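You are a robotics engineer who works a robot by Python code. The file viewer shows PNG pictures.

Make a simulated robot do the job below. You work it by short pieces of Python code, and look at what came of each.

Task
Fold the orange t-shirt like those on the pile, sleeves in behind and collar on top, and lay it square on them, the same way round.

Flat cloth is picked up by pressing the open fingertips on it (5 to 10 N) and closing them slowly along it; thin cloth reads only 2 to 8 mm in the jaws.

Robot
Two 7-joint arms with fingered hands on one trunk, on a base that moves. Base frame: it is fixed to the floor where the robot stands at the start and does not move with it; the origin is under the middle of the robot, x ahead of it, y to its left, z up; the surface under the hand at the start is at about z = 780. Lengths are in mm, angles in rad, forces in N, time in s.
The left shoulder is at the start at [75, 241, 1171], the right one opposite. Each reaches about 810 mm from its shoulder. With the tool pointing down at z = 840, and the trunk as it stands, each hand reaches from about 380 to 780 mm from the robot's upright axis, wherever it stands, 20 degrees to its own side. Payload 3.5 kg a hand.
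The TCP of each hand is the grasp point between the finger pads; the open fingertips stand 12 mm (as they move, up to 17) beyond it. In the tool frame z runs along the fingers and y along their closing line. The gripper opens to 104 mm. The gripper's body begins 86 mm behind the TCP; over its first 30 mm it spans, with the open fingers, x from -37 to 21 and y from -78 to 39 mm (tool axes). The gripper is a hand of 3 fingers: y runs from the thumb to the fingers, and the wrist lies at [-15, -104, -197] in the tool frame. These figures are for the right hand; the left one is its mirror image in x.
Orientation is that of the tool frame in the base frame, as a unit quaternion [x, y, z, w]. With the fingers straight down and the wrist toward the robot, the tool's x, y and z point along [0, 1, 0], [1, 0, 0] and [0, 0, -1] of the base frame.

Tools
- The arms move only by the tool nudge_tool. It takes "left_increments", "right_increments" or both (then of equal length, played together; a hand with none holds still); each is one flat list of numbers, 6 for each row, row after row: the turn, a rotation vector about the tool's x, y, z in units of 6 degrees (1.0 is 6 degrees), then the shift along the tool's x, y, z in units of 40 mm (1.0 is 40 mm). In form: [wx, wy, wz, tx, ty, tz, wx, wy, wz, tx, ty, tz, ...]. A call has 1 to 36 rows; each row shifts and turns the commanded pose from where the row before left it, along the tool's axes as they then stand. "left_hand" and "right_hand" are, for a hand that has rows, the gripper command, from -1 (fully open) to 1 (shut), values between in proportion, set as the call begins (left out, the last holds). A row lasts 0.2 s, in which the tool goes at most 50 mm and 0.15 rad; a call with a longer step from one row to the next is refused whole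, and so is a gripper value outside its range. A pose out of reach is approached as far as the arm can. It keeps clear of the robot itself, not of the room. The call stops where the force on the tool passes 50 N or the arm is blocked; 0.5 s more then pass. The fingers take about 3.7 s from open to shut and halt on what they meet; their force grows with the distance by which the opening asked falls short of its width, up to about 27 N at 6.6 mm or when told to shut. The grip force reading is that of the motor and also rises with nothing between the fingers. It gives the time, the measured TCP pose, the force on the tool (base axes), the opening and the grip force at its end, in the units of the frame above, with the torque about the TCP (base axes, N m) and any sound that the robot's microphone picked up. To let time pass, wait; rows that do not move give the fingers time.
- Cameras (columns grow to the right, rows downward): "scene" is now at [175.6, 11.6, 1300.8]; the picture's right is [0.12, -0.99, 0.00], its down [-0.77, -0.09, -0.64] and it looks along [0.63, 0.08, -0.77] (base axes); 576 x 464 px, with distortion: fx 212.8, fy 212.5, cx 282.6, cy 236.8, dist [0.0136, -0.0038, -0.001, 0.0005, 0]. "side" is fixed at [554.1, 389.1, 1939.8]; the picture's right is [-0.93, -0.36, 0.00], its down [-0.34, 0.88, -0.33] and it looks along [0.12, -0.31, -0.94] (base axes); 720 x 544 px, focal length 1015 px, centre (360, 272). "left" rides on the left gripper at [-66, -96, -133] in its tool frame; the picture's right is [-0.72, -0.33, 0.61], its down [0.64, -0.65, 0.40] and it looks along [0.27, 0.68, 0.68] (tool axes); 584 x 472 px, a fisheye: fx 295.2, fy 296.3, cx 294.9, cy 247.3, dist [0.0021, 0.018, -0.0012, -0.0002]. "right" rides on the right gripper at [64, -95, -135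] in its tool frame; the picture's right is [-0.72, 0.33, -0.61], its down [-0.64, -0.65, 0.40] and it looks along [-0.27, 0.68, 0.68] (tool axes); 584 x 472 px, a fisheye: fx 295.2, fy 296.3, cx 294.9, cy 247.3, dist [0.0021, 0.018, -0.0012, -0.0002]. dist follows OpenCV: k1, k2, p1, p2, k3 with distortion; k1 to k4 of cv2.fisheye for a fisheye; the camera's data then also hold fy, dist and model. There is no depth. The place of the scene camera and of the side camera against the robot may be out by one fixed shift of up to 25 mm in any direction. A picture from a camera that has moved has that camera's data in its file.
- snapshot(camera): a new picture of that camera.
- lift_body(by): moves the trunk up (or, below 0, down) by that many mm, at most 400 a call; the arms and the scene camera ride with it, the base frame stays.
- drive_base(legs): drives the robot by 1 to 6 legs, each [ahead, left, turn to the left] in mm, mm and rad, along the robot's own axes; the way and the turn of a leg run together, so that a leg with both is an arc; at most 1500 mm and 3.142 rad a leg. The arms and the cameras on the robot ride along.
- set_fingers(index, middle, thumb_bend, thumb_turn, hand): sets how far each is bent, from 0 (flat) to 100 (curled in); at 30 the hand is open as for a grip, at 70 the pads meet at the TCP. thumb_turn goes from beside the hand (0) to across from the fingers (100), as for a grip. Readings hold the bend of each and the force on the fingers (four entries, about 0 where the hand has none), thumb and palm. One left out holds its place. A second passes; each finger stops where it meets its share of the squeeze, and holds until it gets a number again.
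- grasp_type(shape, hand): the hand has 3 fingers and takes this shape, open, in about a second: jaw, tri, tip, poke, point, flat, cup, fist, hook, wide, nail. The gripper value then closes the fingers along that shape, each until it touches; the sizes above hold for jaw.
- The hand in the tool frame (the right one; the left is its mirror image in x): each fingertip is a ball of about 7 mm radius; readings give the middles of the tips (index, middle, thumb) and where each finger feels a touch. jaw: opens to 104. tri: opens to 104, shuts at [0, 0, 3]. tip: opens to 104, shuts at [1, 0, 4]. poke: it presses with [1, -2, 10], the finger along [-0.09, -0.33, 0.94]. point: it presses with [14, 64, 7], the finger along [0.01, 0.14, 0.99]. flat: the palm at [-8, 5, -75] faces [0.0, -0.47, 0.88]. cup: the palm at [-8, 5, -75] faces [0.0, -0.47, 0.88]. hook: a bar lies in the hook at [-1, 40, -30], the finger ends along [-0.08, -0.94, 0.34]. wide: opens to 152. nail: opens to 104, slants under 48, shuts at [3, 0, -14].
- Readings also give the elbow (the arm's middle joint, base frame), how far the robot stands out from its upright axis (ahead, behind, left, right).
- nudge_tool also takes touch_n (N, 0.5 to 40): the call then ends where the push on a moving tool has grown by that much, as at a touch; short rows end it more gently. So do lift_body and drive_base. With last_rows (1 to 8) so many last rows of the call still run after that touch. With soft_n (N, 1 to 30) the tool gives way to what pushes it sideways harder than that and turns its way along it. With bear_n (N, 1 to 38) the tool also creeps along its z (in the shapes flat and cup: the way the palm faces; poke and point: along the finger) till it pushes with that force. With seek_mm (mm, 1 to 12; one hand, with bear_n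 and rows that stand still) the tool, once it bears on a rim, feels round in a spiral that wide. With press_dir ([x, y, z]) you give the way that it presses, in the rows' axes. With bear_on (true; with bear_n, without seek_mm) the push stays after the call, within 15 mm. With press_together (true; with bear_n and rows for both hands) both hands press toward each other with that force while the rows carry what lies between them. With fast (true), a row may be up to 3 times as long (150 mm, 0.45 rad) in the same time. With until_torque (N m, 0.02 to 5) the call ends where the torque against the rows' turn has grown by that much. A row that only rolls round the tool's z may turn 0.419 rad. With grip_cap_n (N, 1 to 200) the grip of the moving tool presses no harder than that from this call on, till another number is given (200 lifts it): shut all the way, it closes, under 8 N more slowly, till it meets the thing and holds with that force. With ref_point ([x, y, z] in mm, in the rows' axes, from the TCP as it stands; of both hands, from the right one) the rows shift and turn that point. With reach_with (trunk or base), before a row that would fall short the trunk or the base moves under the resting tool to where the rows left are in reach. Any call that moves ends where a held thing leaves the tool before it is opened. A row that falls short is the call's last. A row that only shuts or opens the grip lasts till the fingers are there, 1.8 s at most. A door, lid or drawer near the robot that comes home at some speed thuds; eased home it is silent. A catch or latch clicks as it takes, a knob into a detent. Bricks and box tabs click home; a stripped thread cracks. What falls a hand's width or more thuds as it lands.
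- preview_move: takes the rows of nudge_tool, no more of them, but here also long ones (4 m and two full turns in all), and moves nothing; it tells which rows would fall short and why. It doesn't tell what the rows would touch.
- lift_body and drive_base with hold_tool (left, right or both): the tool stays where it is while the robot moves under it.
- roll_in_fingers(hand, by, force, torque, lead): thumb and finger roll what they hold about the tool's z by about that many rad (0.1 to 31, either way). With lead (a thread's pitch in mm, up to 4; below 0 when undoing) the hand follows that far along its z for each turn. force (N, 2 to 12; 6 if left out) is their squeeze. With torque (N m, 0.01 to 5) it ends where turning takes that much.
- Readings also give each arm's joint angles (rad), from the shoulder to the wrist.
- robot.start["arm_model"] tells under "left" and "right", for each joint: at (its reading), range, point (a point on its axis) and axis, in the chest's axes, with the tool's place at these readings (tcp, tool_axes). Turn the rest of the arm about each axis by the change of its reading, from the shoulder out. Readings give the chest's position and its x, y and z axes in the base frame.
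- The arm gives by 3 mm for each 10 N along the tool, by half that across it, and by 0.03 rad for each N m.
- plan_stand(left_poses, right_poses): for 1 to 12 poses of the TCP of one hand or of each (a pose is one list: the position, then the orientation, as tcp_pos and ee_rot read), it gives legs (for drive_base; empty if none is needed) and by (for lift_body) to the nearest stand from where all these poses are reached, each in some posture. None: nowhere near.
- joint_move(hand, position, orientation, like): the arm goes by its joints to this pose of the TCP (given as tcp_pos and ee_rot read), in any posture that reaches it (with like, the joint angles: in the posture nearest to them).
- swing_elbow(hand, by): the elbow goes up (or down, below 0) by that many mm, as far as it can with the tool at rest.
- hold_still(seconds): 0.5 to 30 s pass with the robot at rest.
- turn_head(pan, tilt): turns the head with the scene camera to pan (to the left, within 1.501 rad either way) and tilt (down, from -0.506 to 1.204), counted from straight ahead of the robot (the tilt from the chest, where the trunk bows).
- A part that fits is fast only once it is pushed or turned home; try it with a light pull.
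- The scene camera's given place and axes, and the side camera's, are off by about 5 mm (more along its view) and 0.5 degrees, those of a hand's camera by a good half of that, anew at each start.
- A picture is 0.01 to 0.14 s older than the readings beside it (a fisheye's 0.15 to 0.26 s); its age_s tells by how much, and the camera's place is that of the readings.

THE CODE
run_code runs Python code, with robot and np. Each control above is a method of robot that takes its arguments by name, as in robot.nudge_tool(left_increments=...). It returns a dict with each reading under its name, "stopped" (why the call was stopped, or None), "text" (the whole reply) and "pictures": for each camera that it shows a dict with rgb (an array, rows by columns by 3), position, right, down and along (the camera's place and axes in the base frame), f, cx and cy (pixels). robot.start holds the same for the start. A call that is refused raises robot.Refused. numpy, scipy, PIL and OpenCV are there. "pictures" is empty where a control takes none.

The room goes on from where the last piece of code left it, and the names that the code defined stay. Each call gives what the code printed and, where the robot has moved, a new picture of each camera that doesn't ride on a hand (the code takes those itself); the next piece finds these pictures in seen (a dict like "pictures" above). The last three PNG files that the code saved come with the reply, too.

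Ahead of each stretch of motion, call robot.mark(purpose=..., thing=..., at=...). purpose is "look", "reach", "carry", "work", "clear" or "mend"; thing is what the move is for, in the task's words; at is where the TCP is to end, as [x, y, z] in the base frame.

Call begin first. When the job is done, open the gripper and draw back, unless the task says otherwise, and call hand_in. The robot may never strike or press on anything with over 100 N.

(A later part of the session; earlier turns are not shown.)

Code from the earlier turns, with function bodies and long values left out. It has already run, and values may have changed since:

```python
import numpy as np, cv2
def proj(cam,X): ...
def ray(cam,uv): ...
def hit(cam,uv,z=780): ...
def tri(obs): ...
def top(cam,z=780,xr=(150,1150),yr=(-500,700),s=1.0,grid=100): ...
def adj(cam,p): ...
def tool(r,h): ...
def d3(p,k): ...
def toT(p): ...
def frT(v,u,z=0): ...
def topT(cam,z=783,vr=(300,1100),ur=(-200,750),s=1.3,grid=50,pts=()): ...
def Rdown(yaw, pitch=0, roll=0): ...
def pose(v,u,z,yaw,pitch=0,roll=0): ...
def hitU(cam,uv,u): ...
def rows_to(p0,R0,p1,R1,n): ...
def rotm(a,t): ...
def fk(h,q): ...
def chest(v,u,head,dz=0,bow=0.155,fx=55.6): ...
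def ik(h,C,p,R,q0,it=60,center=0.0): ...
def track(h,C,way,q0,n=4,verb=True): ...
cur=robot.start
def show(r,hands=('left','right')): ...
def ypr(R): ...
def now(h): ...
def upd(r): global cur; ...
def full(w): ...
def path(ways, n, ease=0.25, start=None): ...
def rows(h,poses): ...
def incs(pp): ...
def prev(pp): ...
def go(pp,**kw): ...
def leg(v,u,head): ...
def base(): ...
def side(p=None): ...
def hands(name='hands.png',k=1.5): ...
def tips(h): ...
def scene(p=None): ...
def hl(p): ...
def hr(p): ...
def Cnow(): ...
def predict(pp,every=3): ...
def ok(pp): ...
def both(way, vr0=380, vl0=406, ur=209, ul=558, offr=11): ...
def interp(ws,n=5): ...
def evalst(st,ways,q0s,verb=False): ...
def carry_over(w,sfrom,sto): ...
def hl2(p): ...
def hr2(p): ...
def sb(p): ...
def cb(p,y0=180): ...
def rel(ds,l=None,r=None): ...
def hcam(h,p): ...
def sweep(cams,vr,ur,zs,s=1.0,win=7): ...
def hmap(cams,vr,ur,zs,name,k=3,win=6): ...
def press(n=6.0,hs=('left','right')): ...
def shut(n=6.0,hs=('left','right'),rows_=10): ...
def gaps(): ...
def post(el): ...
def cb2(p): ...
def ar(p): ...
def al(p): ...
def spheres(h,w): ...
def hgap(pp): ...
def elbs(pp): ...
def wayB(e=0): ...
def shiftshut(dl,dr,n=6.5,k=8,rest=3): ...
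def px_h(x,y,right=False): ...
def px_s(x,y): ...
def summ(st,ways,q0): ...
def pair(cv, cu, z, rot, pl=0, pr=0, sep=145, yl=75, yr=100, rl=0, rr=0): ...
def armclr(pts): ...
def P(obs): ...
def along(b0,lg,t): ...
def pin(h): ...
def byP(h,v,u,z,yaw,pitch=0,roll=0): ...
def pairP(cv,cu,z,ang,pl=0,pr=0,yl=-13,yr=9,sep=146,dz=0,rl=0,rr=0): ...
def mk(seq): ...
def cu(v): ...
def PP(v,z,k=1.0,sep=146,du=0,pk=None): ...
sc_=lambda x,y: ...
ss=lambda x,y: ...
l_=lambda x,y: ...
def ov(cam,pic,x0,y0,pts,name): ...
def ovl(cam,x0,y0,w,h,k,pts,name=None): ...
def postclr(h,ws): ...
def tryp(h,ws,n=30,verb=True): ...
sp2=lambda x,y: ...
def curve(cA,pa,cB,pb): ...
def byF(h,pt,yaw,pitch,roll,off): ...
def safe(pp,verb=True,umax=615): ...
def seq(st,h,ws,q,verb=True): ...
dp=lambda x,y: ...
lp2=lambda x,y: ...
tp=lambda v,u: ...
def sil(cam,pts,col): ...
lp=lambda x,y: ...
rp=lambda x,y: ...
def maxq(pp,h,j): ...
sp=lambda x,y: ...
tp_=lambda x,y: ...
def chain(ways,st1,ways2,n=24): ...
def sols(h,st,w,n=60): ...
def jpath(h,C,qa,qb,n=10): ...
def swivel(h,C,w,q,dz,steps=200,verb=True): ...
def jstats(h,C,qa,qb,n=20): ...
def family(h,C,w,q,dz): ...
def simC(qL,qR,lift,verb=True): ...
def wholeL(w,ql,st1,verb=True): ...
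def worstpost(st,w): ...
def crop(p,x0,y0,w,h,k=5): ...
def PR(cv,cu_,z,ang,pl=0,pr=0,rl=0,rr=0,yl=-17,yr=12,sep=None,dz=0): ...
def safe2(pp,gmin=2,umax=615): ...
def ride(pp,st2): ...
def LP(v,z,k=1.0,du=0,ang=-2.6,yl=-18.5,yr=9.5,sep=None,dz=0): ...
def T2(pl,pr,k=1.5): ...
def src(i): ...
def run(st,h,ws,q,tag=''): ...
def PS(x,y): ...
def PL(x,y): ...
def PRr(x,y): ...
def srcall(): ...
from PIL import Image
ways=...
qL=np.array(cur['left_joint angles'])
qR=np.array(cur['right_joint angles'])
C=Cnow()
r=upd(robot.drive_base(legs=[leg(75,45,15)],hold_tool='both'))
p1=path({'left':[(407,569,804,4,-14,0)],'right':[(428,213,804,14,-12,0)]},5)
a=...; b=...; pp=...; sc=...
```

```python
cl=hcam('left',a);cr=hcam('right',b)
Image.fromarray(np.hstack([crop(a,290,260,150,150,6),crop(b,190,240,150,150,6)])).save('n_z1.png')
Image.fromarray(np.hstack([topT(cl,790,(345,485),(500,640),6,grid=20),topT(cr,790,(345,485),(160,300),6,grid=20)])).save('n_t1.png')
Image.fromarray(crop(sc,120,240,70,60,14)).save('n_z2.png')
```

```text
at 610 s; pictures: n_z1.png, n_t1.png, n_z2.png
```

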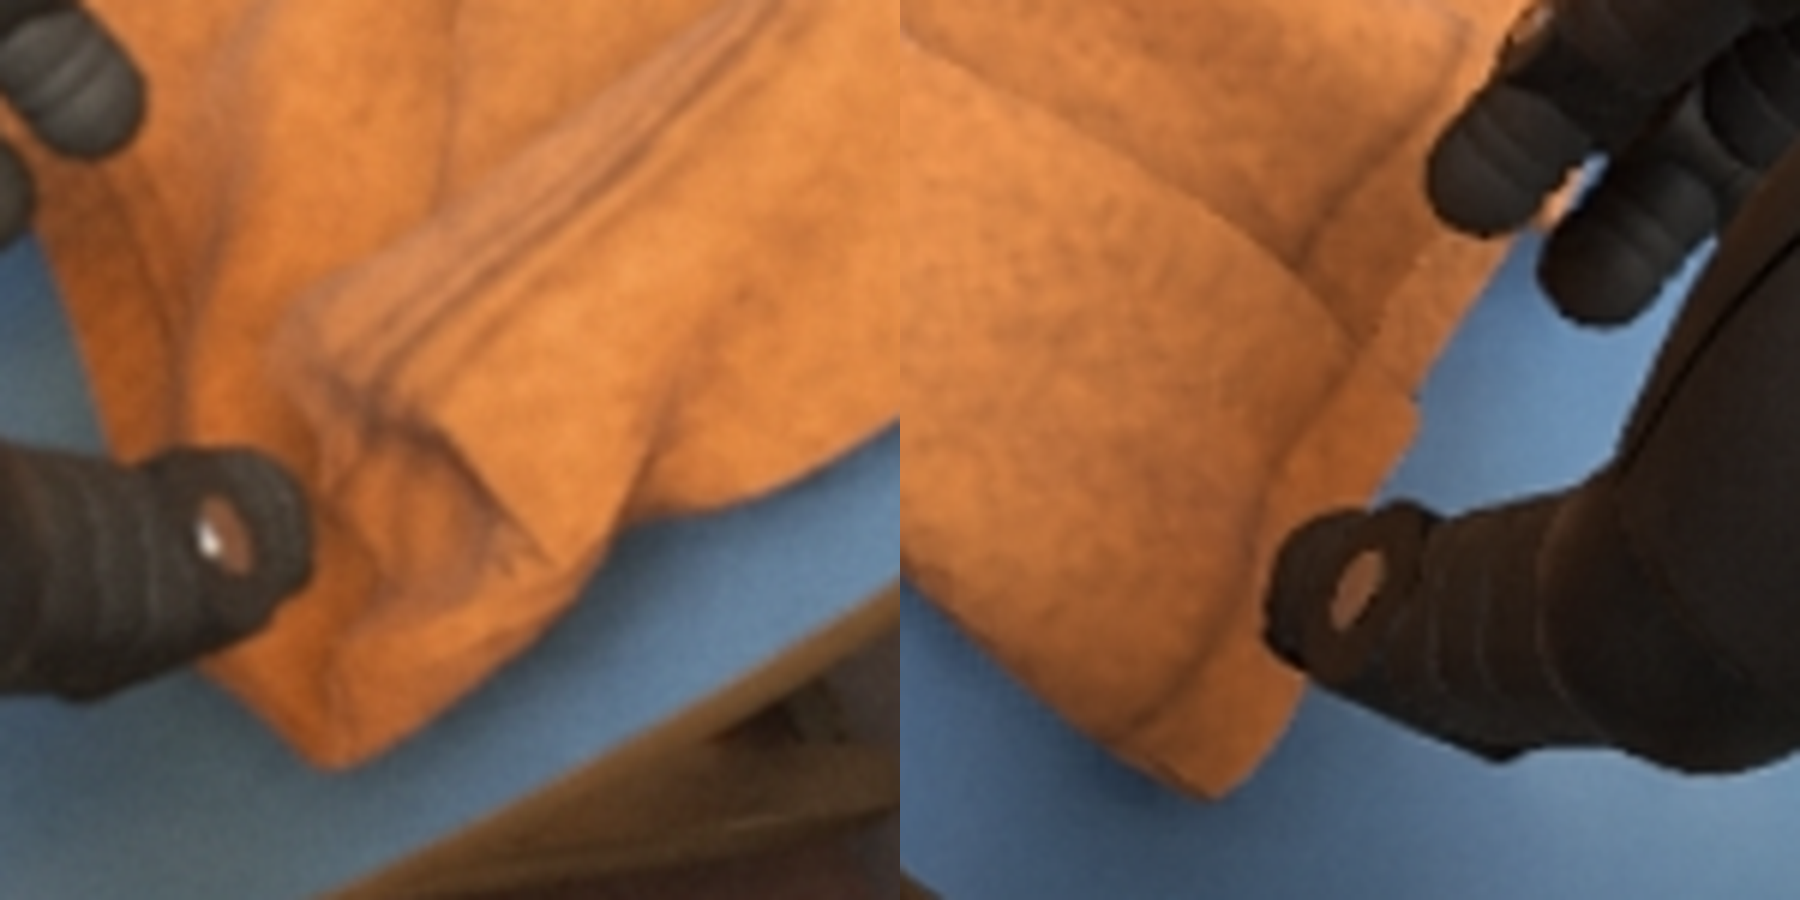

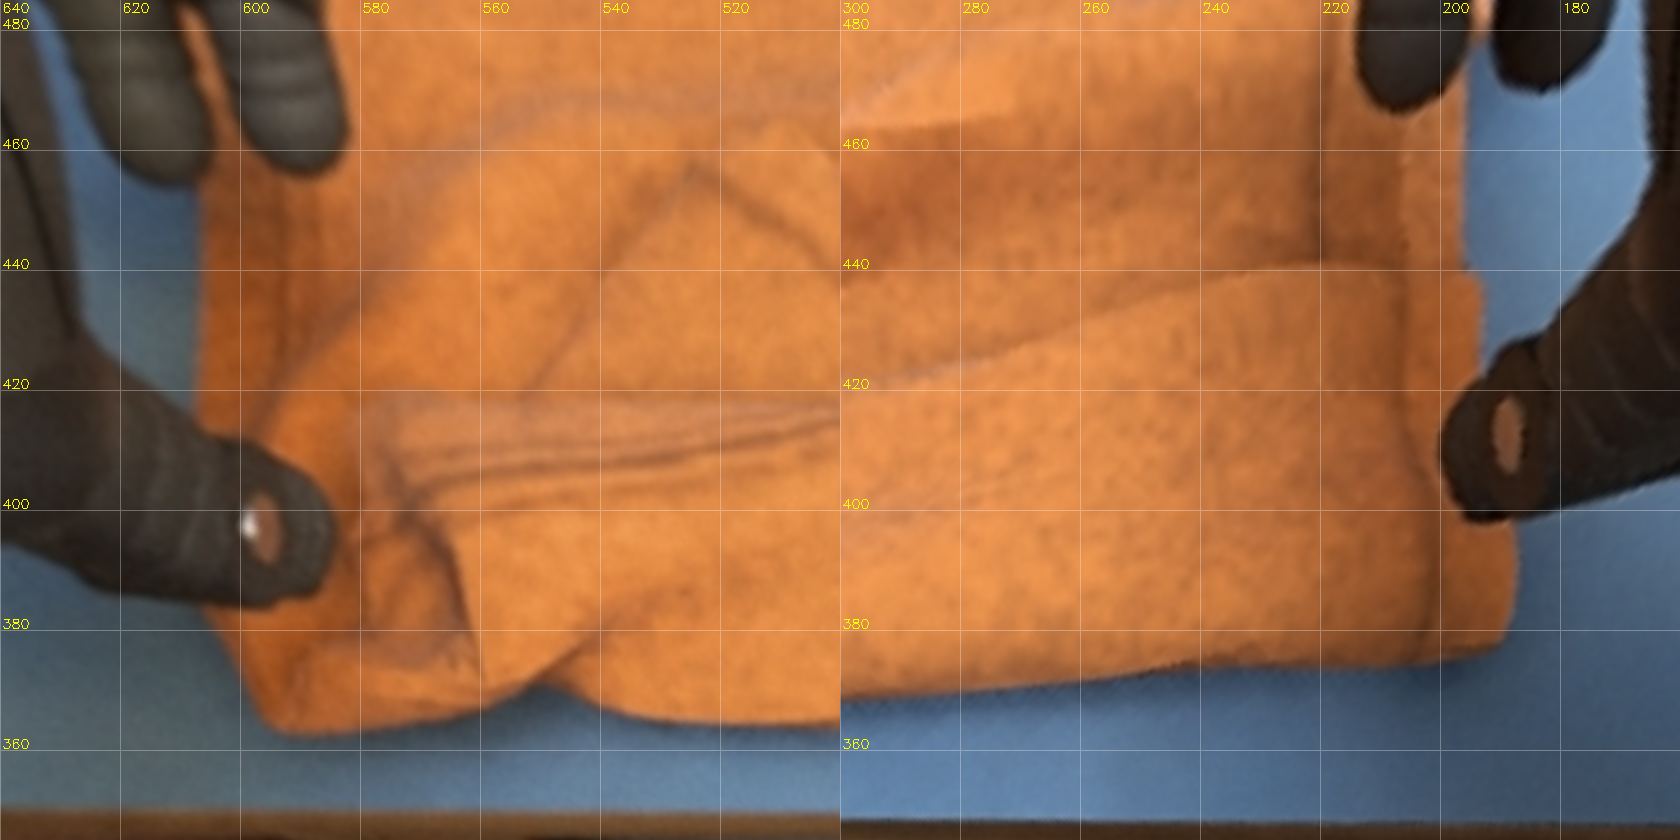

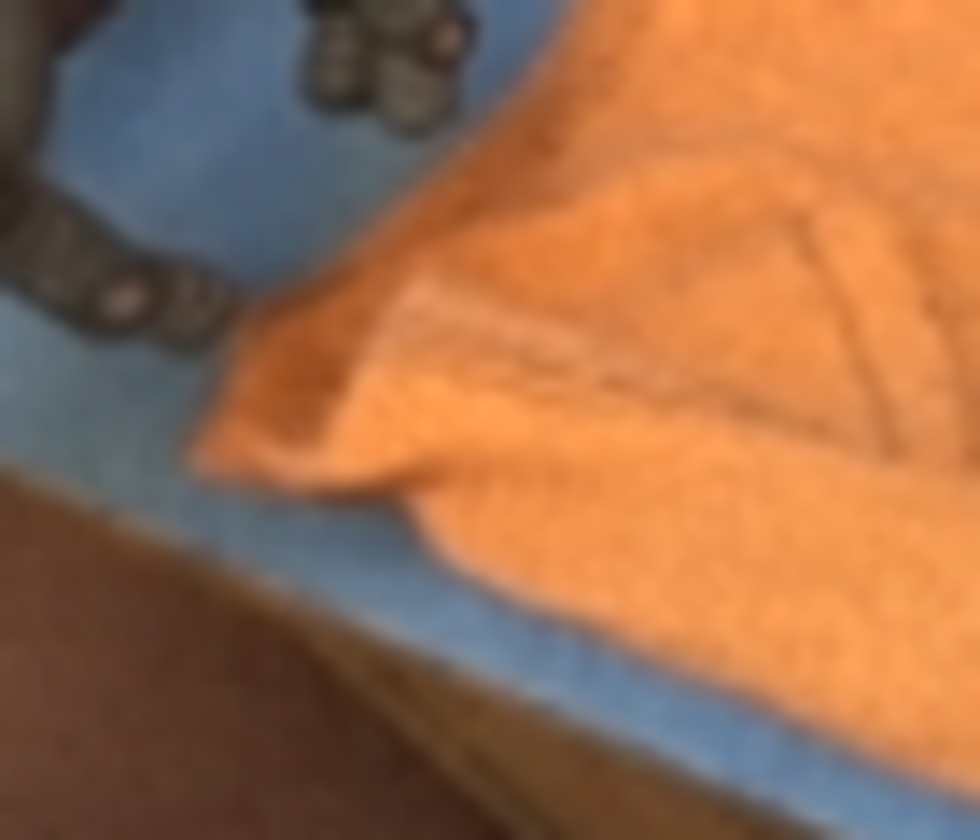

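```python
qL=np.array(cur['left_joint angles']);qR=np.array(cur['right_joint angles'])
def layp(F,h,th,off=0):
    d=np.array([np.cos(np.radians(th)),np.sin(np.radians(th))]);return np.r_[np.array(F)-d*(h+off),783+h]
for st in [(73,48,15),(40,48,15),(10,48,15)]:
    print(st)
    for yl,pk in ((0,0),(0,15),(8,0),(8,15),(8,30)):
        q=run(st,'left',[now('left'),(600,540,850,yl,0,0),(626,534,795,yl,0,0)],qL,'pinch%d'%yl)
        q=run(st,'left',[(626,534,795,yl,0,0),(600,538,850,yl,0,0),(500,555,1000,yl,pk*.5,0),(410,575,1185,yl,pk,0)],q,'lift%d'%pk)
        q=run(st,'left',[(410,575,1185,yl,pk,0),(560,556,1000,yl,pk*.5+5,0),(680,544,880,yl,10,0),(590,544,803,yl,15,0)],q,'lay')
    for pk in (0,20):
        q=run(st,'right',[now('right'),(569,207,795,5,0,0)],qR,'pinch')
        q=run(st,'right',[(569,207,795,5,0,0),(450,228,1000,10,pk*.5,0),(365,246,1185,15,pk,0)],q,'lift%d'%pk)
        q=run(st,'right',[(365,246,1185,15,pk,0),(530,228,985,10,pk*.5+5,0),(680,215,838,10,10,0),(630,215,803,10,15,0)],q,'lay')
```

```text
0 maxu 602 post 682 q2max 1.52 q4 1.08..1.94 marg 0.53 ahead 356 [ 1.57  0.71 -1.96  1.08  1.37 -0.47  0.49] [ 272.  532. 1121.]
  lift15   l err   0 maxu 602 post 682 q2max 1.57 q4 1.08..2.01 marg 0.50 ahead 313 [ 2.43  1.57 -1.64  1.98  1.55 -1.29  0.33] [  29.  597. 1189.]
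  lay      l err   0 maxu 601 post 683 q2max 1.57 q4 1.06..1.99 marg 0.52 ahead 313 [ 1.39  0.98 -1.77  1.45  0.43 -0.37  1.22] [ 195.  573. 1103.]
  pinch8   l err   0 maxu 602 post 682 q2max 1.52 q4 1.08..1.94 marg 0.53 ahead 356 [ 1.57  0.71 -1.96  1.08  1.37 -0.47  0.49] [ 272.  532. 1121.]
  lift30   l err   0 maxu 602 post 682 q2max 1.75 q4 1.08..2.16 marg 0.35 ahead 276 [ 2.35  1.75 -1.6   2.16  1.44 -1.    0.36] [ -15.  586. 1155.]
  lay      l err   0 maxu 602 post 683 q2max 1.75 q4 1.06..2.16 marg 0.36 ahead 276 [ 1.42  0.98 -1.82  1.45  0.4  -0.37  1.27] [ 198.  573. 1107.]
  pinch    r err   0 maxu -53 post 182 q2max 0.09 q4 1.47..1.89 marg 0.06 ahead 264 [ 1.31  0.09 -1.65  1.47  0.51 -1.47  1.69] [ 474.  -92. 1045.]
  lift0    r err   0 maxu -18 post 174 q2max 0.09 q4 1.47..1.89 marg 0.03 ahead 229 [ 2.23 -0.2  -1.2   1.68  1.47 -1.98  1.83] [ 427.  -18. 1321.]
  lay      r err   0 maxu -18 post 158 q2max 0.09 q4 1.24..1.83 marg 0.03 ahead 229 [ 1.51  0.04 -2.    1.4   0.44 -1.26  1.92] [ 487.  -75. 1095.]
  pinch    r err   0 maxu -53 post 182 q2max 0.09 q4 1.47..1.89 marg 0.06 ahead 264 [ 1.31  0.09 -1.65  1.47  0.51 -1.47  1.69] [ 474.  -92. 1045.]
  lift20   r err   0 maxu -14 post 176 q2max 0.09 q4 1.47..1.98 marg 0.03 ahead 168 [ 2.38 -0.23 -1.32  1.88  1.33 -1.97  2.01] [ 400.  -15. 1351.]
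  lay      r err   0 maxu -15 post 166 q2max 0.04 q4 1.24..1.97 marg 0.04 ahead 168 [ 1.6  -0.01 -2.14  1.4   0.54 -1.21  2.03] [ 488.  -61. 1119.]
(40, 48, 15)
  pinch0   l err   0 maxu 603 post 696 q2max 1.41 q4 0.74..1.85 marg 0.54 ahead 387 [ 1.48  0.56 -1.82  0.74  1.81 -0.52 -0.16] [ 267.  499. 1098.]
  lift0    l err   0 maxu 596 post 696 q2max 1.28 q4 0.74..1.70 marg 0.49 ahead 397 [ 2.48  1.28 -1.78  1.63  1.75 -1.42  0.11] [  62.  594. 1244.]
  lay      l err   0 maxu 594 post 699 q2max 1.28 q4 0.65..1.65 marg 0.49 ahead 397 [ 1.46  0.86 -1.87  1.22  1.01 -0.17  0.63] [ 196.  558. 1106.]
  pinch0   l err   0 maxu 603 post 696 q2max 1.41 q4 0.74..1.85 marg 0.54 ahead 387 [ 1.48  0.56 -1.82  0.74  1.81 -0.52 -0.16] [ 267.  499. 1098.]
  lift15   l err   0 maxu 601 post 696 q2max 1.48 q4 0.74..1.86 marg 0.51 ahead 351 [ 2.45  1.48 -1.74  1.84  1.67 -1.19  0.14] [  18.  599. 1205.]
  lay      l err   0 maxu 600 post 699 q2max 1.48 q4 0.65..1.84 marg 0.44 ahead 351 [ 1.47  0.86 -1.88  1.22  1.   -0.16  0.64] [ 196.  558. 1107.]
  pinch8   l err   0 maxu 603 post 682 q2max 1.41 q4 0.82..1.85 marg 0.54 ahead 387 [ 1.51  0.57 -1.89  0.82  1.58 -0.5   0.24] [ 266.  502. 1106.]
  lift0    l err   0 maxu 596 post 682 q2max 1.28 q4 0.82..1.75 marg 0.50 ahead 392 [ 2.47  1.28 -1.76  1.68  1.66 -1.45  0.29] [  62.  594. 1244.]
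  lay      l err   0 maxu 594 post 683 q2max 1.28 q4 0.78..1.70 marg 0.50 ahead 392 [ 1.42  0.87 -1.8   1.29  0.55 -0.33  1.13] [ 192.  558. 1100.]
  pinch8   l err   0 maxu 603 post 682 q2max 1.41 q4 0.82..1.85 marg 0.54 ahead 387 [ 1.51  0.57 -1.89  0.82  1.58 -0.5   0.24] [ 266.  502. 1106.]
  lift15   l err   0 maxu 601 post 682 q2max 1.47 q4 0.82..1.93 marg 0.51 ahead 345 [ 2.45  1.47 -1.73  1.91  1.53 -1.22  0.35] [  18.  599. 1206.]
  lay      l err   0 maxu 600 post 683 q2max 1.47 q4 0.78..1.91 marg 0.50 ahead 345 [ 1.44  0.87 -1.82  1.29  0.54 -0.32  1.16] [ 193.  558. 1102.]
  pinch8   l err   0 maxu 603 post 682 q2max 1.41 q4 0.82..1.85 marg 0.54 ahead 387 [ 1.51  0.57 -1.89  0.82  1.58 -0.5   0.24] [ 266.  502. 1106.]
  lift30   l err   0 maxu 602 post 682 q2max 1.66 q4 0.82..2.09 marg 0.42 ahead 308 [ 2.39  1.66 -1.71  2.09  1.37 -0.95  0.41] [ -23.  594. 1170.]
  lay      l err   0 maxu 602 post 683 q2max 1.66 q4 0.78..2.09 marg 0.39 ahead 308 [ 1.46  0.86 -1.87  1.29  0.52 -0.32  1.21] [ 196.  558. 1106.]
  pinch    r err   0 maxu -66 post 213 q2max 0.09 q4 1.36..1.84 marg 0.14 ahead 296 [ 1.32  0.08 -1.63  1.36  0.53 -1.39  1.61] [ 443.  -90. 1050.]
  lift0    r err   0 maxu -27 post 200 q2max 0.10 q4 1.36..1.83 marg 0.03 ahead 261 [ 2.18 -0.16 -1.21  1.65  1.4  -1.97  1.74] [ 407.  -27. 1308.]
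  lay      r err   0 maxu -27 post 189 q2max 0.10 q4 1.07..1.77 marg 0.03 ahead 261 [ 1.46  0.05 -1.92  1.27  0.42 -1.18  1.8 ] [ 452.  -79. 1083.]
  pinch    r err   0 maxu -66 post 213 q2max 0.09 q4 1.36..1.84 marg 0.14 ahead 296 [ 1.32  0.08 -1.63  1.36  0.53 -1.39  1.61] [ 443.  -90. 1050.]
  lift20   r err   0 maxu -25 post 202 q2max 0.10 q4 1.36..1.95 marg 0.03 ahead 200 [ 2.29 -0.17 -1.33  1.87  1.23 -1.98  1.92] [ 390.  -25. 1333.]
  lay      r err   0 maxu -25 post 191 q2max 0.08 q4 1.07..1.92 marg 0.03 ahead 200 [ 1.54  0.02 -2.04  1.27  0.5  -1.14  1.89] [ 454.  -69. 1102.]
(10, 48, 15)
  pinch0   l err   4 maxu 602 post 670 q2max 1.31 q4 0.20..1.75 marg 0.16 ahead 416 [ 1.42  0.28 -1.64  0.2   2.01 -0.66 -0.56] [ 279.  428. 1078.]
  lift0    l err   4 maxu 590 post 670 q2max 1.19 q4 0.20..1.58 marg 0.16 ahead 426 [ 2.47  1.19 -1.84  1.53  1.77 -1.36  0.09] [  54.  588. 1259.]
  lay      l err  46 maxu 588 post 653 q2max 1.19 q4 0.06..1.54 marg 0.03 ahead 426 [ 1.31  0.31 -1.05  0.06  2.03 -0.62 -1.14] [ 269.  438. 1066.]
  pinch0   l err   4 maxu 602 post 670 q2max 1.31 q4 0.20..1.75 marg 0.16 ahead 416 [ 1.42  0.28 -1.64  0.2   2.01 -0.66 -0.56] [ 279.  428. 1078.]
  lift15   l err   4 maxu 599 post 670 q2max 1.39 q4 0.20..1.77 marg 0.16 ahead 380 [ 2.46  1.39 -1.81  1.76  1.67 -1.12  0.15] [   9.  598. 1221.]
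  lay      l err  46 maxu 598 post 653 q2max 1.39 q4 0.06..1.76 marg 0.03 ahead 380 [ 1.31  0.31 -1.06  0.06  2.04 -0.62 -1.14] [ 269.  438. 1066.]
  pinch8   l err   0 maxu 602 post 675 q2max 1.31 q4 0.39..1.75 marg 0.36 ahead 416 [ 1.44  0.35 -1.73  0.39  1.81 -0.58 -0.15] [ 270.  447. 1084.]
  lift0    l err   0 maxu 590 post 675 q2max 1.19 q4 0.39..1.63 marg 0.36 ahead 421 [ 2.47  1.19 -1.83  1.58  1.68 -1.38  0.28] [  54.  588. 1259.]
  lay      l err   2 maxu 588 post 658 q2max 1.19 q4 0.20..1.59 marg 0.16 ahead 421 [ 1.47  0.76 -1.87  1.12  0.71 -0.27  1.04] [ 192.  540. 1102.]
  pinch8   l err   0 maxu 602 post 675 q2max 1.31 q4 0.39..1.75 marg 0.36 ahead 416 [ 1.44  0.35 -1.73  0.39  1.81 -0.58 -0.15] [ 270.  447. 1084.]
  lift15   l err   0 maxu 599 post 675 q2max 1.38 q4 0.39..1.84 marg 0.36 ahead 374 [ 2.48  1.38 -1.81  1.83  1.53 -1.16  0.36] [   9.  598. 1223.]
  lay      l err   2 maxu 598 post 658 q2max 1.38 q4 0.20..1.83 marg 0.16 ahead 374 [ 1.47  0.76 -1.89  1.12  0.7  -0.26  1.06] [ 193.  539. 1103.]
  pinch8   l err   0 maxu 602 post 675 q2max 1.31 q4 0.39..1.75 marg 0.36 ahead 416 [ 1.44  0.35 -1.73  0.39  1.81 -0.58 -0.15] [ 270.  447. 1084.]
  lift30   l err   0 maxu 601 post 675 q2max 1.56 q4 0.39..2.02 marg 0.36 ahead 337 [ 2.43  1.56 -1.8   2.02  1.33 -0.9   0.46] [ -31.  598. 1186.]
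  lay      l err   2 maxu 601 post 658 q2max 1.56 q4 0.20..2.02 marg 0.16 ahead 337 [ 1.49  0.75 -1.91  1.12  0.68 -0.26  1.1 ] [ 195.  539. 1106.]
  pinch    r err   0 maxu -76 post 240 q2max 0.09 q4 1.24..1.79 marg 0.22 ahead 325 [ 1.33  0.07 -1.61  1.24  0.56 -1.31  1.54] [ 413.  -85. 1054.]
  lift0    r err   0 maxu -33 post 226 q2max 0.10 q4 1.24..1.77 marg 0.03 ahead 290 [ 2.12 -0.13 -1.2   1.62  1.32 -1.97  1.64] [ 388.  -33. 1295.]
  lay      r err   0 maxu -33 post 217 q2max 0.11 q4 0.87..1.70 marg 0.04 ahead 290 [ 1.42  0.04 -1.84  1.13  0.4  -1.1   1.69] [ 418.  -77. 1073.]
  pinch    r err   0 maxu -76 post 240 q2max 0.09 q4 1.24..1.79 marg 0.22 ahead 325 [ 1.33  0.07 -1.61  1.24  0.56 -1.31  1.54] [ 413.  -85. 1054.]
  lift20   r err   0 maxu -35 post 227 q2max 0.10 q4 1.24..1.91 marg 0.03 ahead 229 [ 2.22 -0.13 -1.33  1.85  1.14 -1.97  1.83] [ 377.  -35. 1317.]
  lay      r err   0 maxu -35 post 218 q2max 0.10 q4 0.87..1.89 marg 0.04 ahead 229 [ 1.49  0.02 -1.96  1.13  0.48 -1.06  1.77] [ 421.  -70. 1090.]
at 610 s; pictures: none, as the robot has not moved
```

```python
pp=path({'left':[(590,540,842,4,0,0),(626,532,803,4,0,0)],'right':[(540,208,842,4,0,0),(569,207,803,2,0,0)]},12)
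print(maxq(pp,'left',1),maxq(pp,'left',5),maxq(pp,'right',5))
if safe2(pp):
    robot.mark(purpose='mend',thing='orange t-shirt',at=[float(x) for x in frT(626,532,794)])
    go(pp);a,b=hands('n_h6.png');print(np.round(tips('left')),np.round(tips('right')))
    cl=hcam('left',a);cr=hcam('right',b)
    Image.fromarray(np.hstack([topT(cl,786,(570,710),(460,600),6,grid=20),topT(cr,786,(500,640),(150,290),6,grid=20)])).save('n_t6.png')
    sd=side();Image.fromarray(topT(sd,788,(330,720),(150,680),2.4,grid=50)).save('n_top6.png')
```

```text
(np.float64(0.73), np.float64(1.5)) (np.float64(-0.55), np.float64(-0.47)) (np.float64(-1.93), np.float64(-1.53))
left ik 0 maxu 603 handu 629 armpost 687 handpost 582 minz 1000 elb [ 270.  537. 1125.] [ 1.58  0.73 -1.95  1.1   1.46 -0.47  0.35]
right ik 0 maxu 188 handu 294 armpost 175 handpost 312 minz 1000 elb [ 475.  -88. 1045.] [ 1.3   0.08 -1.63  1.48  0.51 -1.53  1.72]
hgap 151 reach True => safe True
t 612.8 stopped None
  left [626.4 531.2 803.8] ypr [ 3.8 -0.  -0.4] F [-0.4, 0.3, 0.3] w 35.0 gf 0.0 elb [ 271.  537. 1126.] q [ 1.59  0.73 -1.96  1.1   1.49 -0.46  0.33]
  right [569.2 206.9 802.9] ypr [ 2.1 -0.1  0.1] F [-1.1, 0.9, 0.5] w 34.3 gf 0.1 elb [ 475.  -88. 1043.] q [ 1.3   0.08 -1.62  1.48  0.51 -1.53  1.71]
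[[652. 527. 800.]
 [651. 544. 800.]
 [600. 529. 801.]] [[593. 215. 799.]
 [595. 196. 800.]
 [544. 206. 800.]]
at 613 s; pictures: scene, side, n_h6.png, n_t6.png, n_top6.png
```

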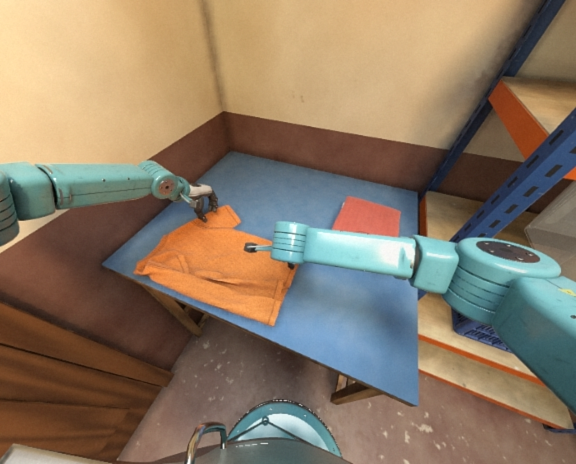

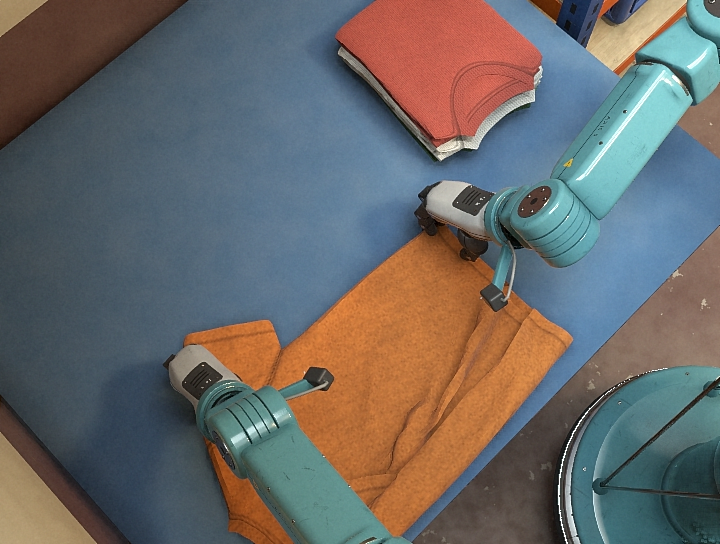

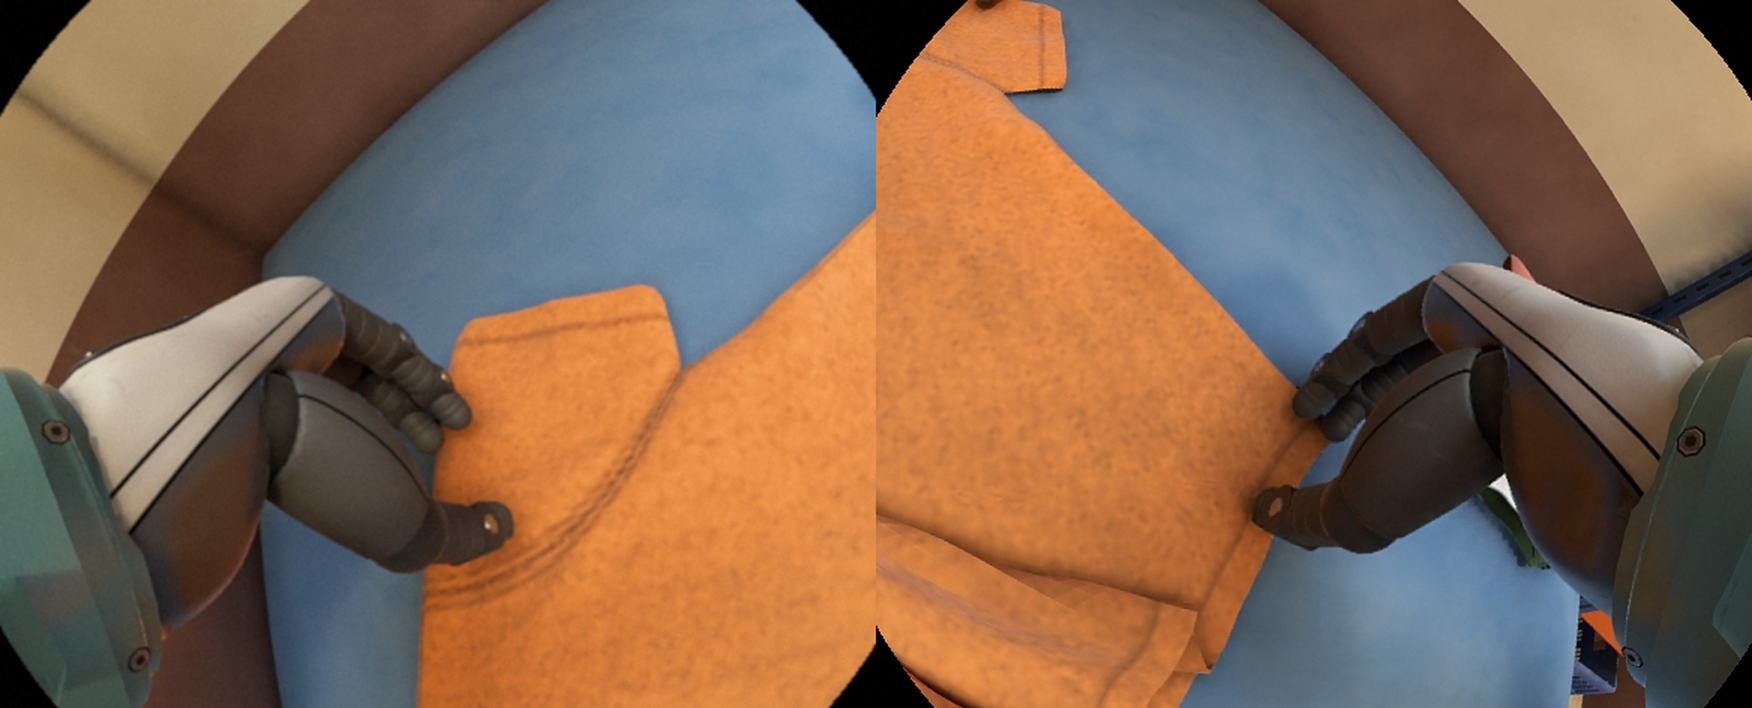

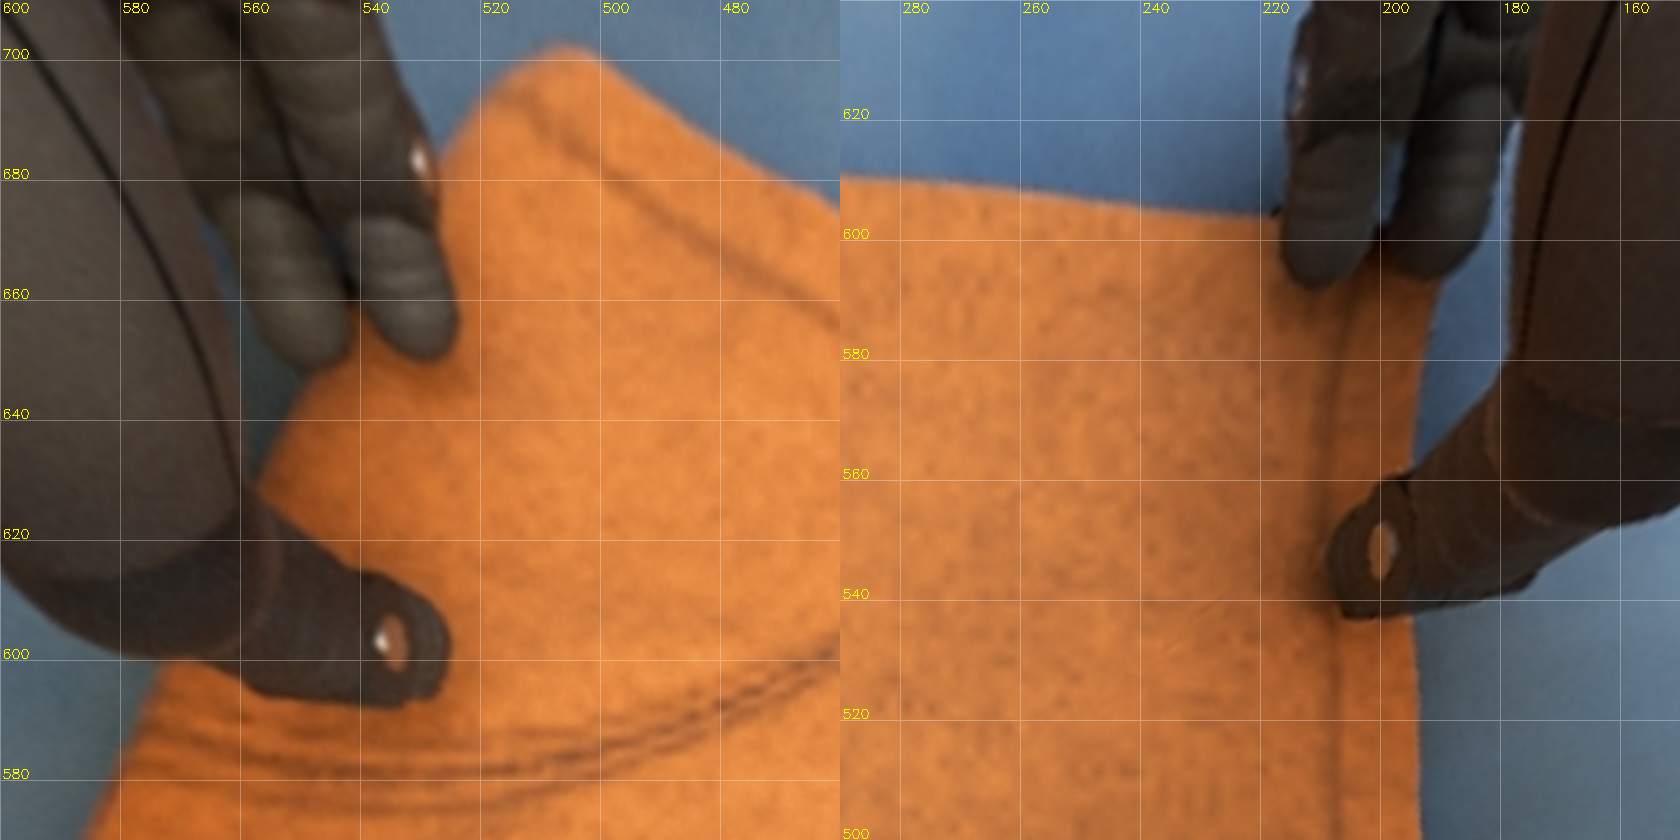

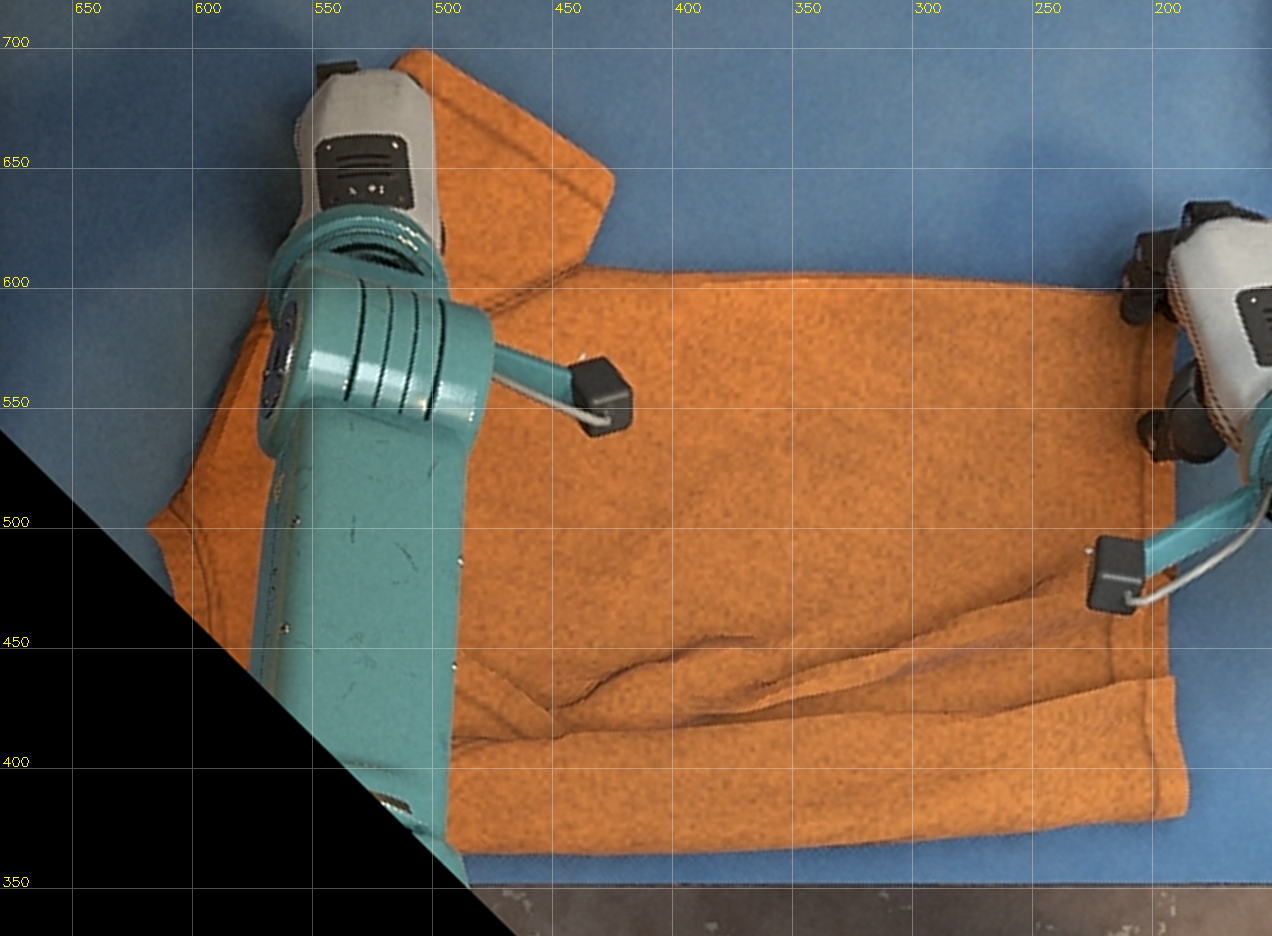

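```python
pp=path({'left':[(626,530,796.5,4,0,0)],'right':[(567.5,208.5,796.5,2,0,0)]},3,ease=0)
go(pp);press(6.5);shut(6.5,rows_=8);a,b=hands('n_h7.png')
Image.fromarray(np.hstack([crop(a,240,200,160,160,5),crop(b,190,200,160,160,5)])).save('n_z7.png')
```

```text
t 613.7 stopped None
  left [625.5 529.8 796.6] ypr [ 3.8 -0.1  0.1] F [0.0, 0.1, 0.2] w 35.0 gf 0.0 elb [ 272.  535. 1123.] q [ 1.58  0.72 -1.97  1.09  1.46 -0.45  0.36]
  right [567.5 208.7 797.1] ypr [ 1.6 -0.1  0.1] F [-0.7, 0.4, 1.7] w 34.3 gf 0.0 elb [ 472.  -86. 1040.] q [ 1.28  0.07 -1.62  1.46  0.5  -1.53  1.72]
t 617.0 stopped None
  left [626.3 529.1 793.5] ypr [3.8 0.1 0.2] F [-1.1, -0.2, 6.7] w 33.7 gf 0.0 elb [ 274.  534. 1120.] q [ 1.56  0.71 -1.97  1.08  1.46 -0.44  0.35]
  right [566.9 209.  794. ] ypr [1.7 0.1 0.2] F [0.0, 1.2, 6.7] w 34.3 gf 0.0 elb [ 471.  -85. 1038.] q [ 1.28  0.06 -1.62  1.46  0.49 -1.52  1.72]
t 620.9 stopped None
  left [627.6 528.9 793.5] ypr [3.7 0.1 0.2] F [1.1, -0.8, 6.5] w 0.0 gf 26.9 elb [ 274.  533. 1119.] q [ 1.56  0.71 -1.96  1.08  1.46 -0.44  0.35]
  right [567.1 208.8 794.1] ypr [ 1.7  0.1 -0.1] F [0.3, 2.2, 6.4] w 0.0 gf 27.3 elb [ 471.  -85. 1038.] q [ 1.28  0.06 -1.62  1.45  0.49 -1.53  1.72]
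  left [[-2.0, 8.9, 3.5], [11.0, 2.6, 4.2], [0.7, -5.2, 3.0]] gaps [ 0.4 -1. ]
  right [[5.7, -5.7, 0.7], [-12.1, 1.4, 4.0], [-3.1, -9.1, 1.9]] gaps [-4.5 -0. ]
at 621 s; pictures: scene, side, n_h7.png, n_z7.png
```

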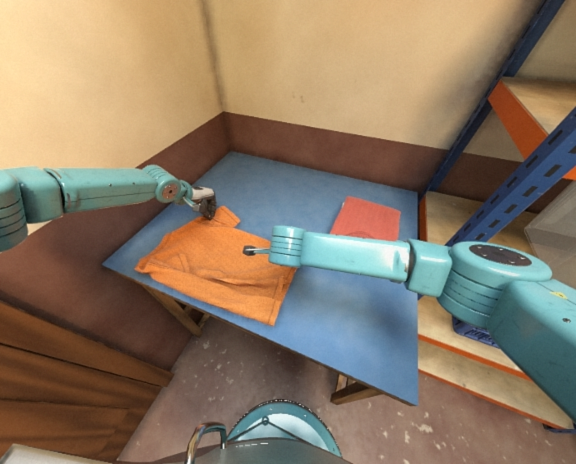

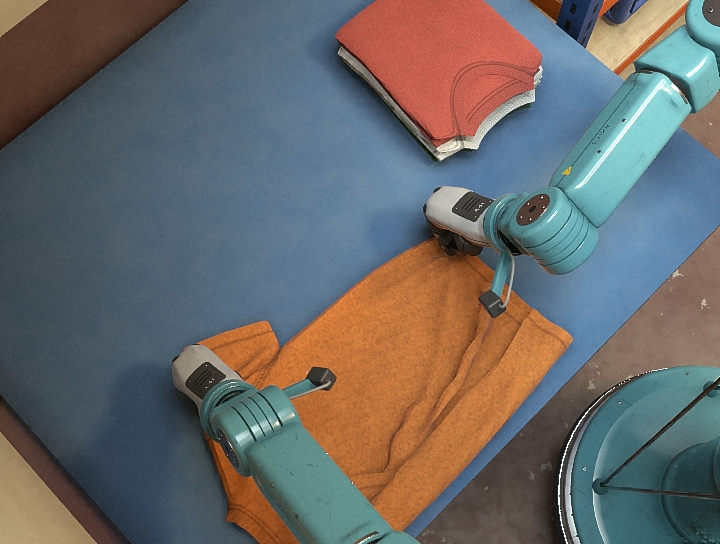

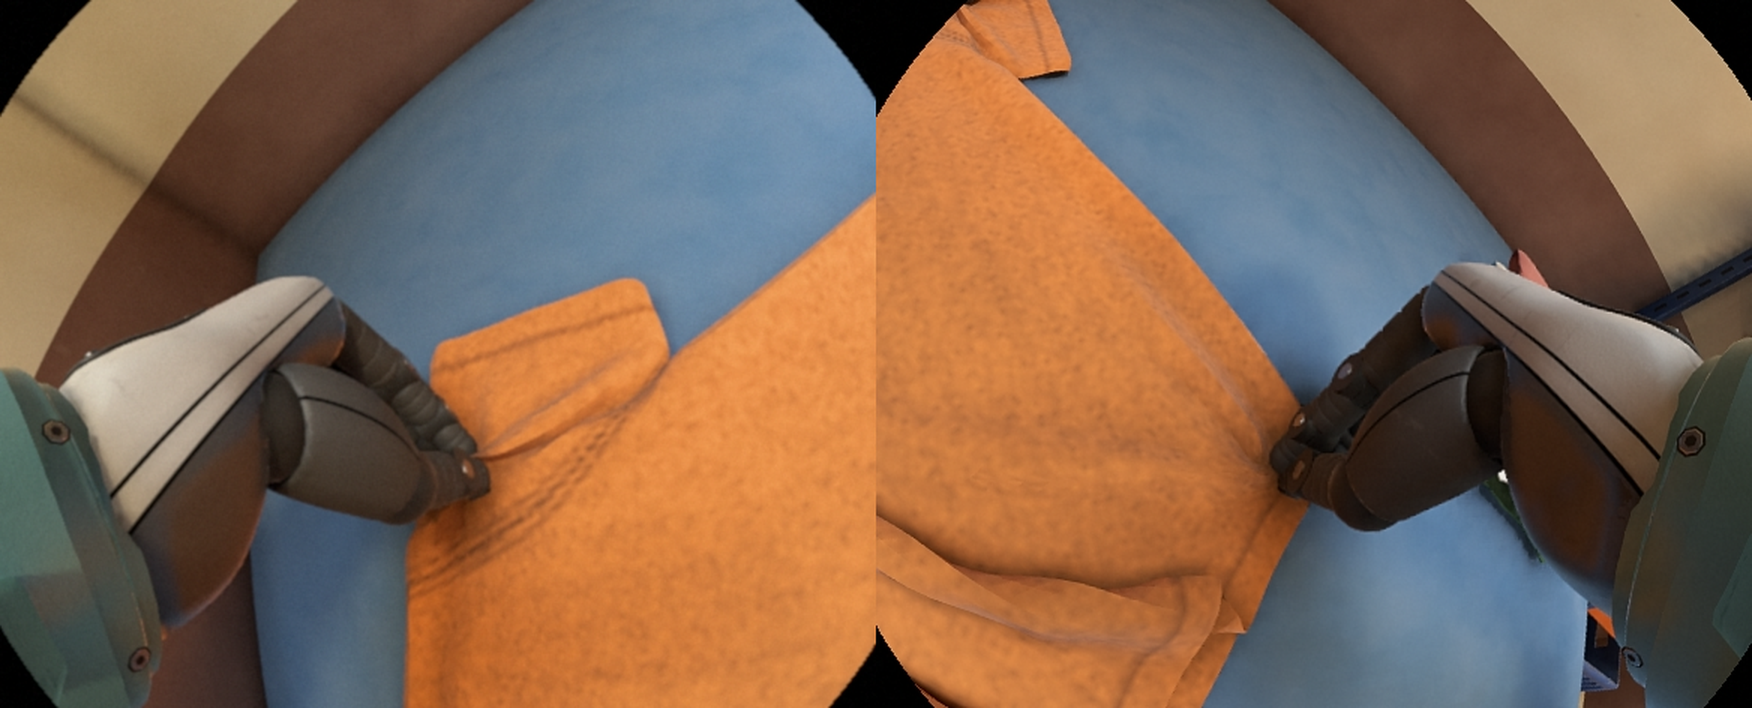

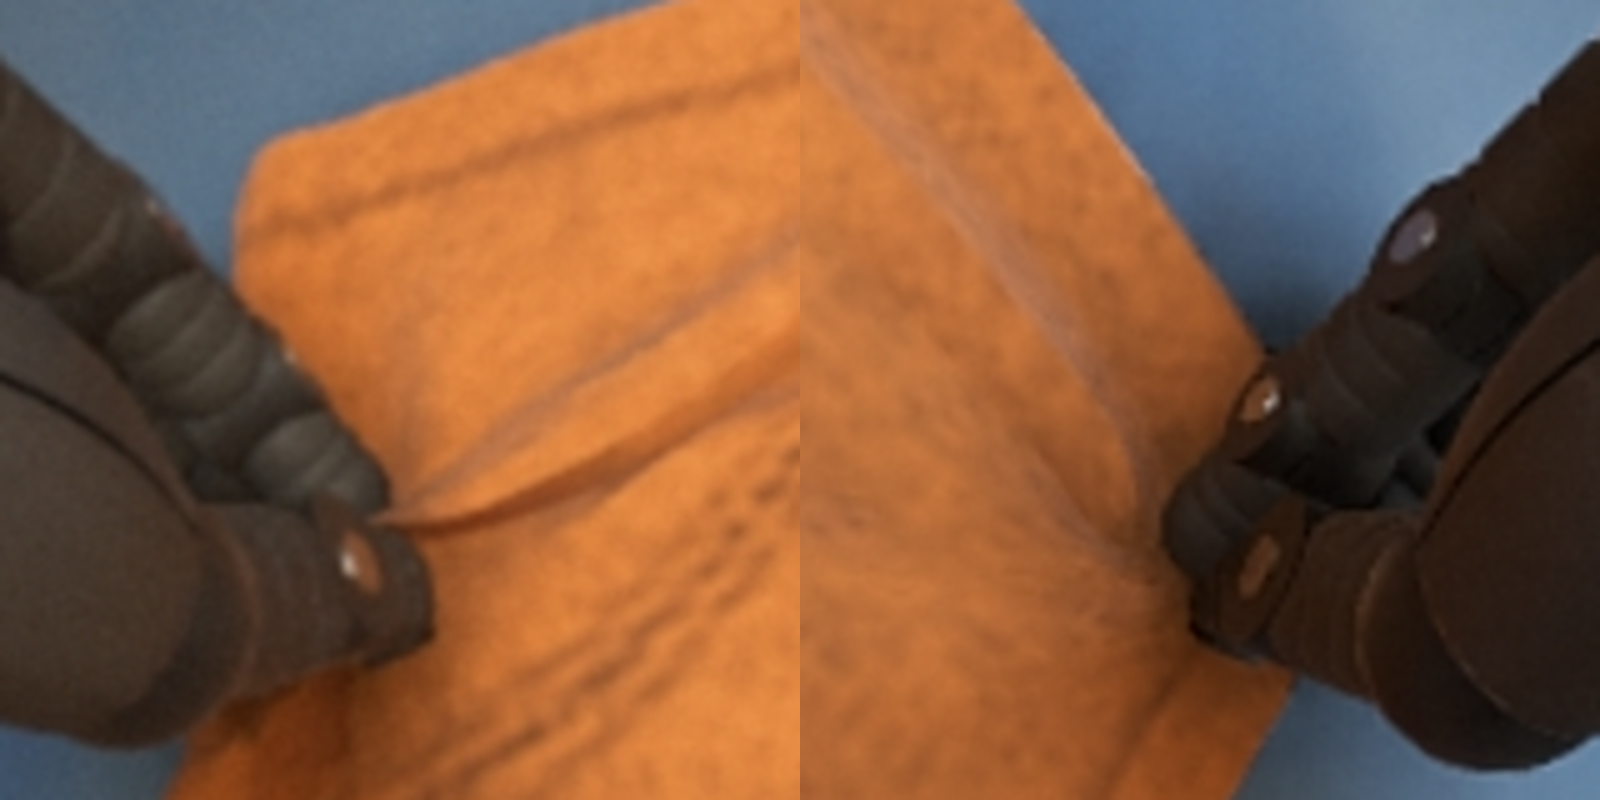

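```python
pp=path({'left':[(624,530,815,4,0,0),(606,533,850,5,0,0)],'right':[(564,210,815,3,0,0),(548,213,848,5,0,0)]},7)
if safe2(pp):
    robot.mark(purpose='mend',thing='orange t-shirt',at=[float(x) for x in frT(410,575,1190)])
    go(pp);gaps();a,b=hands('n_h8.png')
    sc=robot.snapshot(camera='scene')['pictures']['scene']
    Image.fromarray(crop(sc,100,160,240,170,6)).save('n_sc8.png')
```

```text
left ik 0 maxu 558 handu 589 armpost 684 handpost 579 minz 995 elb [ 244.  558. 1156.] [ 1.71  0.85 -1.99  1.31  1.36 -0.55  0.49]
right ik 0 maxu 191 handu 297 armpost 176 handpost 314 minz 996 elb [ 481.  -88. 1060.] [ 1.35  0.08 -1.57  1.61  0.56 -1.64  1.69]
hgap 147 reach True => safe True
t 622.9 stopped None
  left [603.6 533.9 845.9] ypr [ 4.8 -0.3 -0.4] F [0.0, -0.1, -0.5] w 0.0 gf 26.5 elb [ 242.  560. 1152.] q [ 1.69  0.86 -1.96  1.31  1.36 -0.56  0.47]
  right [548.9 212.4 845.3] ypr [ 4.8 -0.1 -0.1] F [-1.2, 0.0, -0.3] w 0.0 gf 26.7 elb [ 480.  -89. 1056.] q [ 1.34  0.08 -1.56  1.61  0.54 -1.65  1.68]
  left [[-2.8, 8.1, 3.1], [10.4, 1.2, 4.3], [0.7, -5.2, 3.0]] gaps [-0.2 -2.3]
  right [[5.7, -5.7, 0.7], [-12.1, 1.4, 4.0], [-3.3, -7.8, 2.0]] gaps [-4.7 -1.1]
at 623 s; pictures: scene, side, n_h8.png, n_sc8.png
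```

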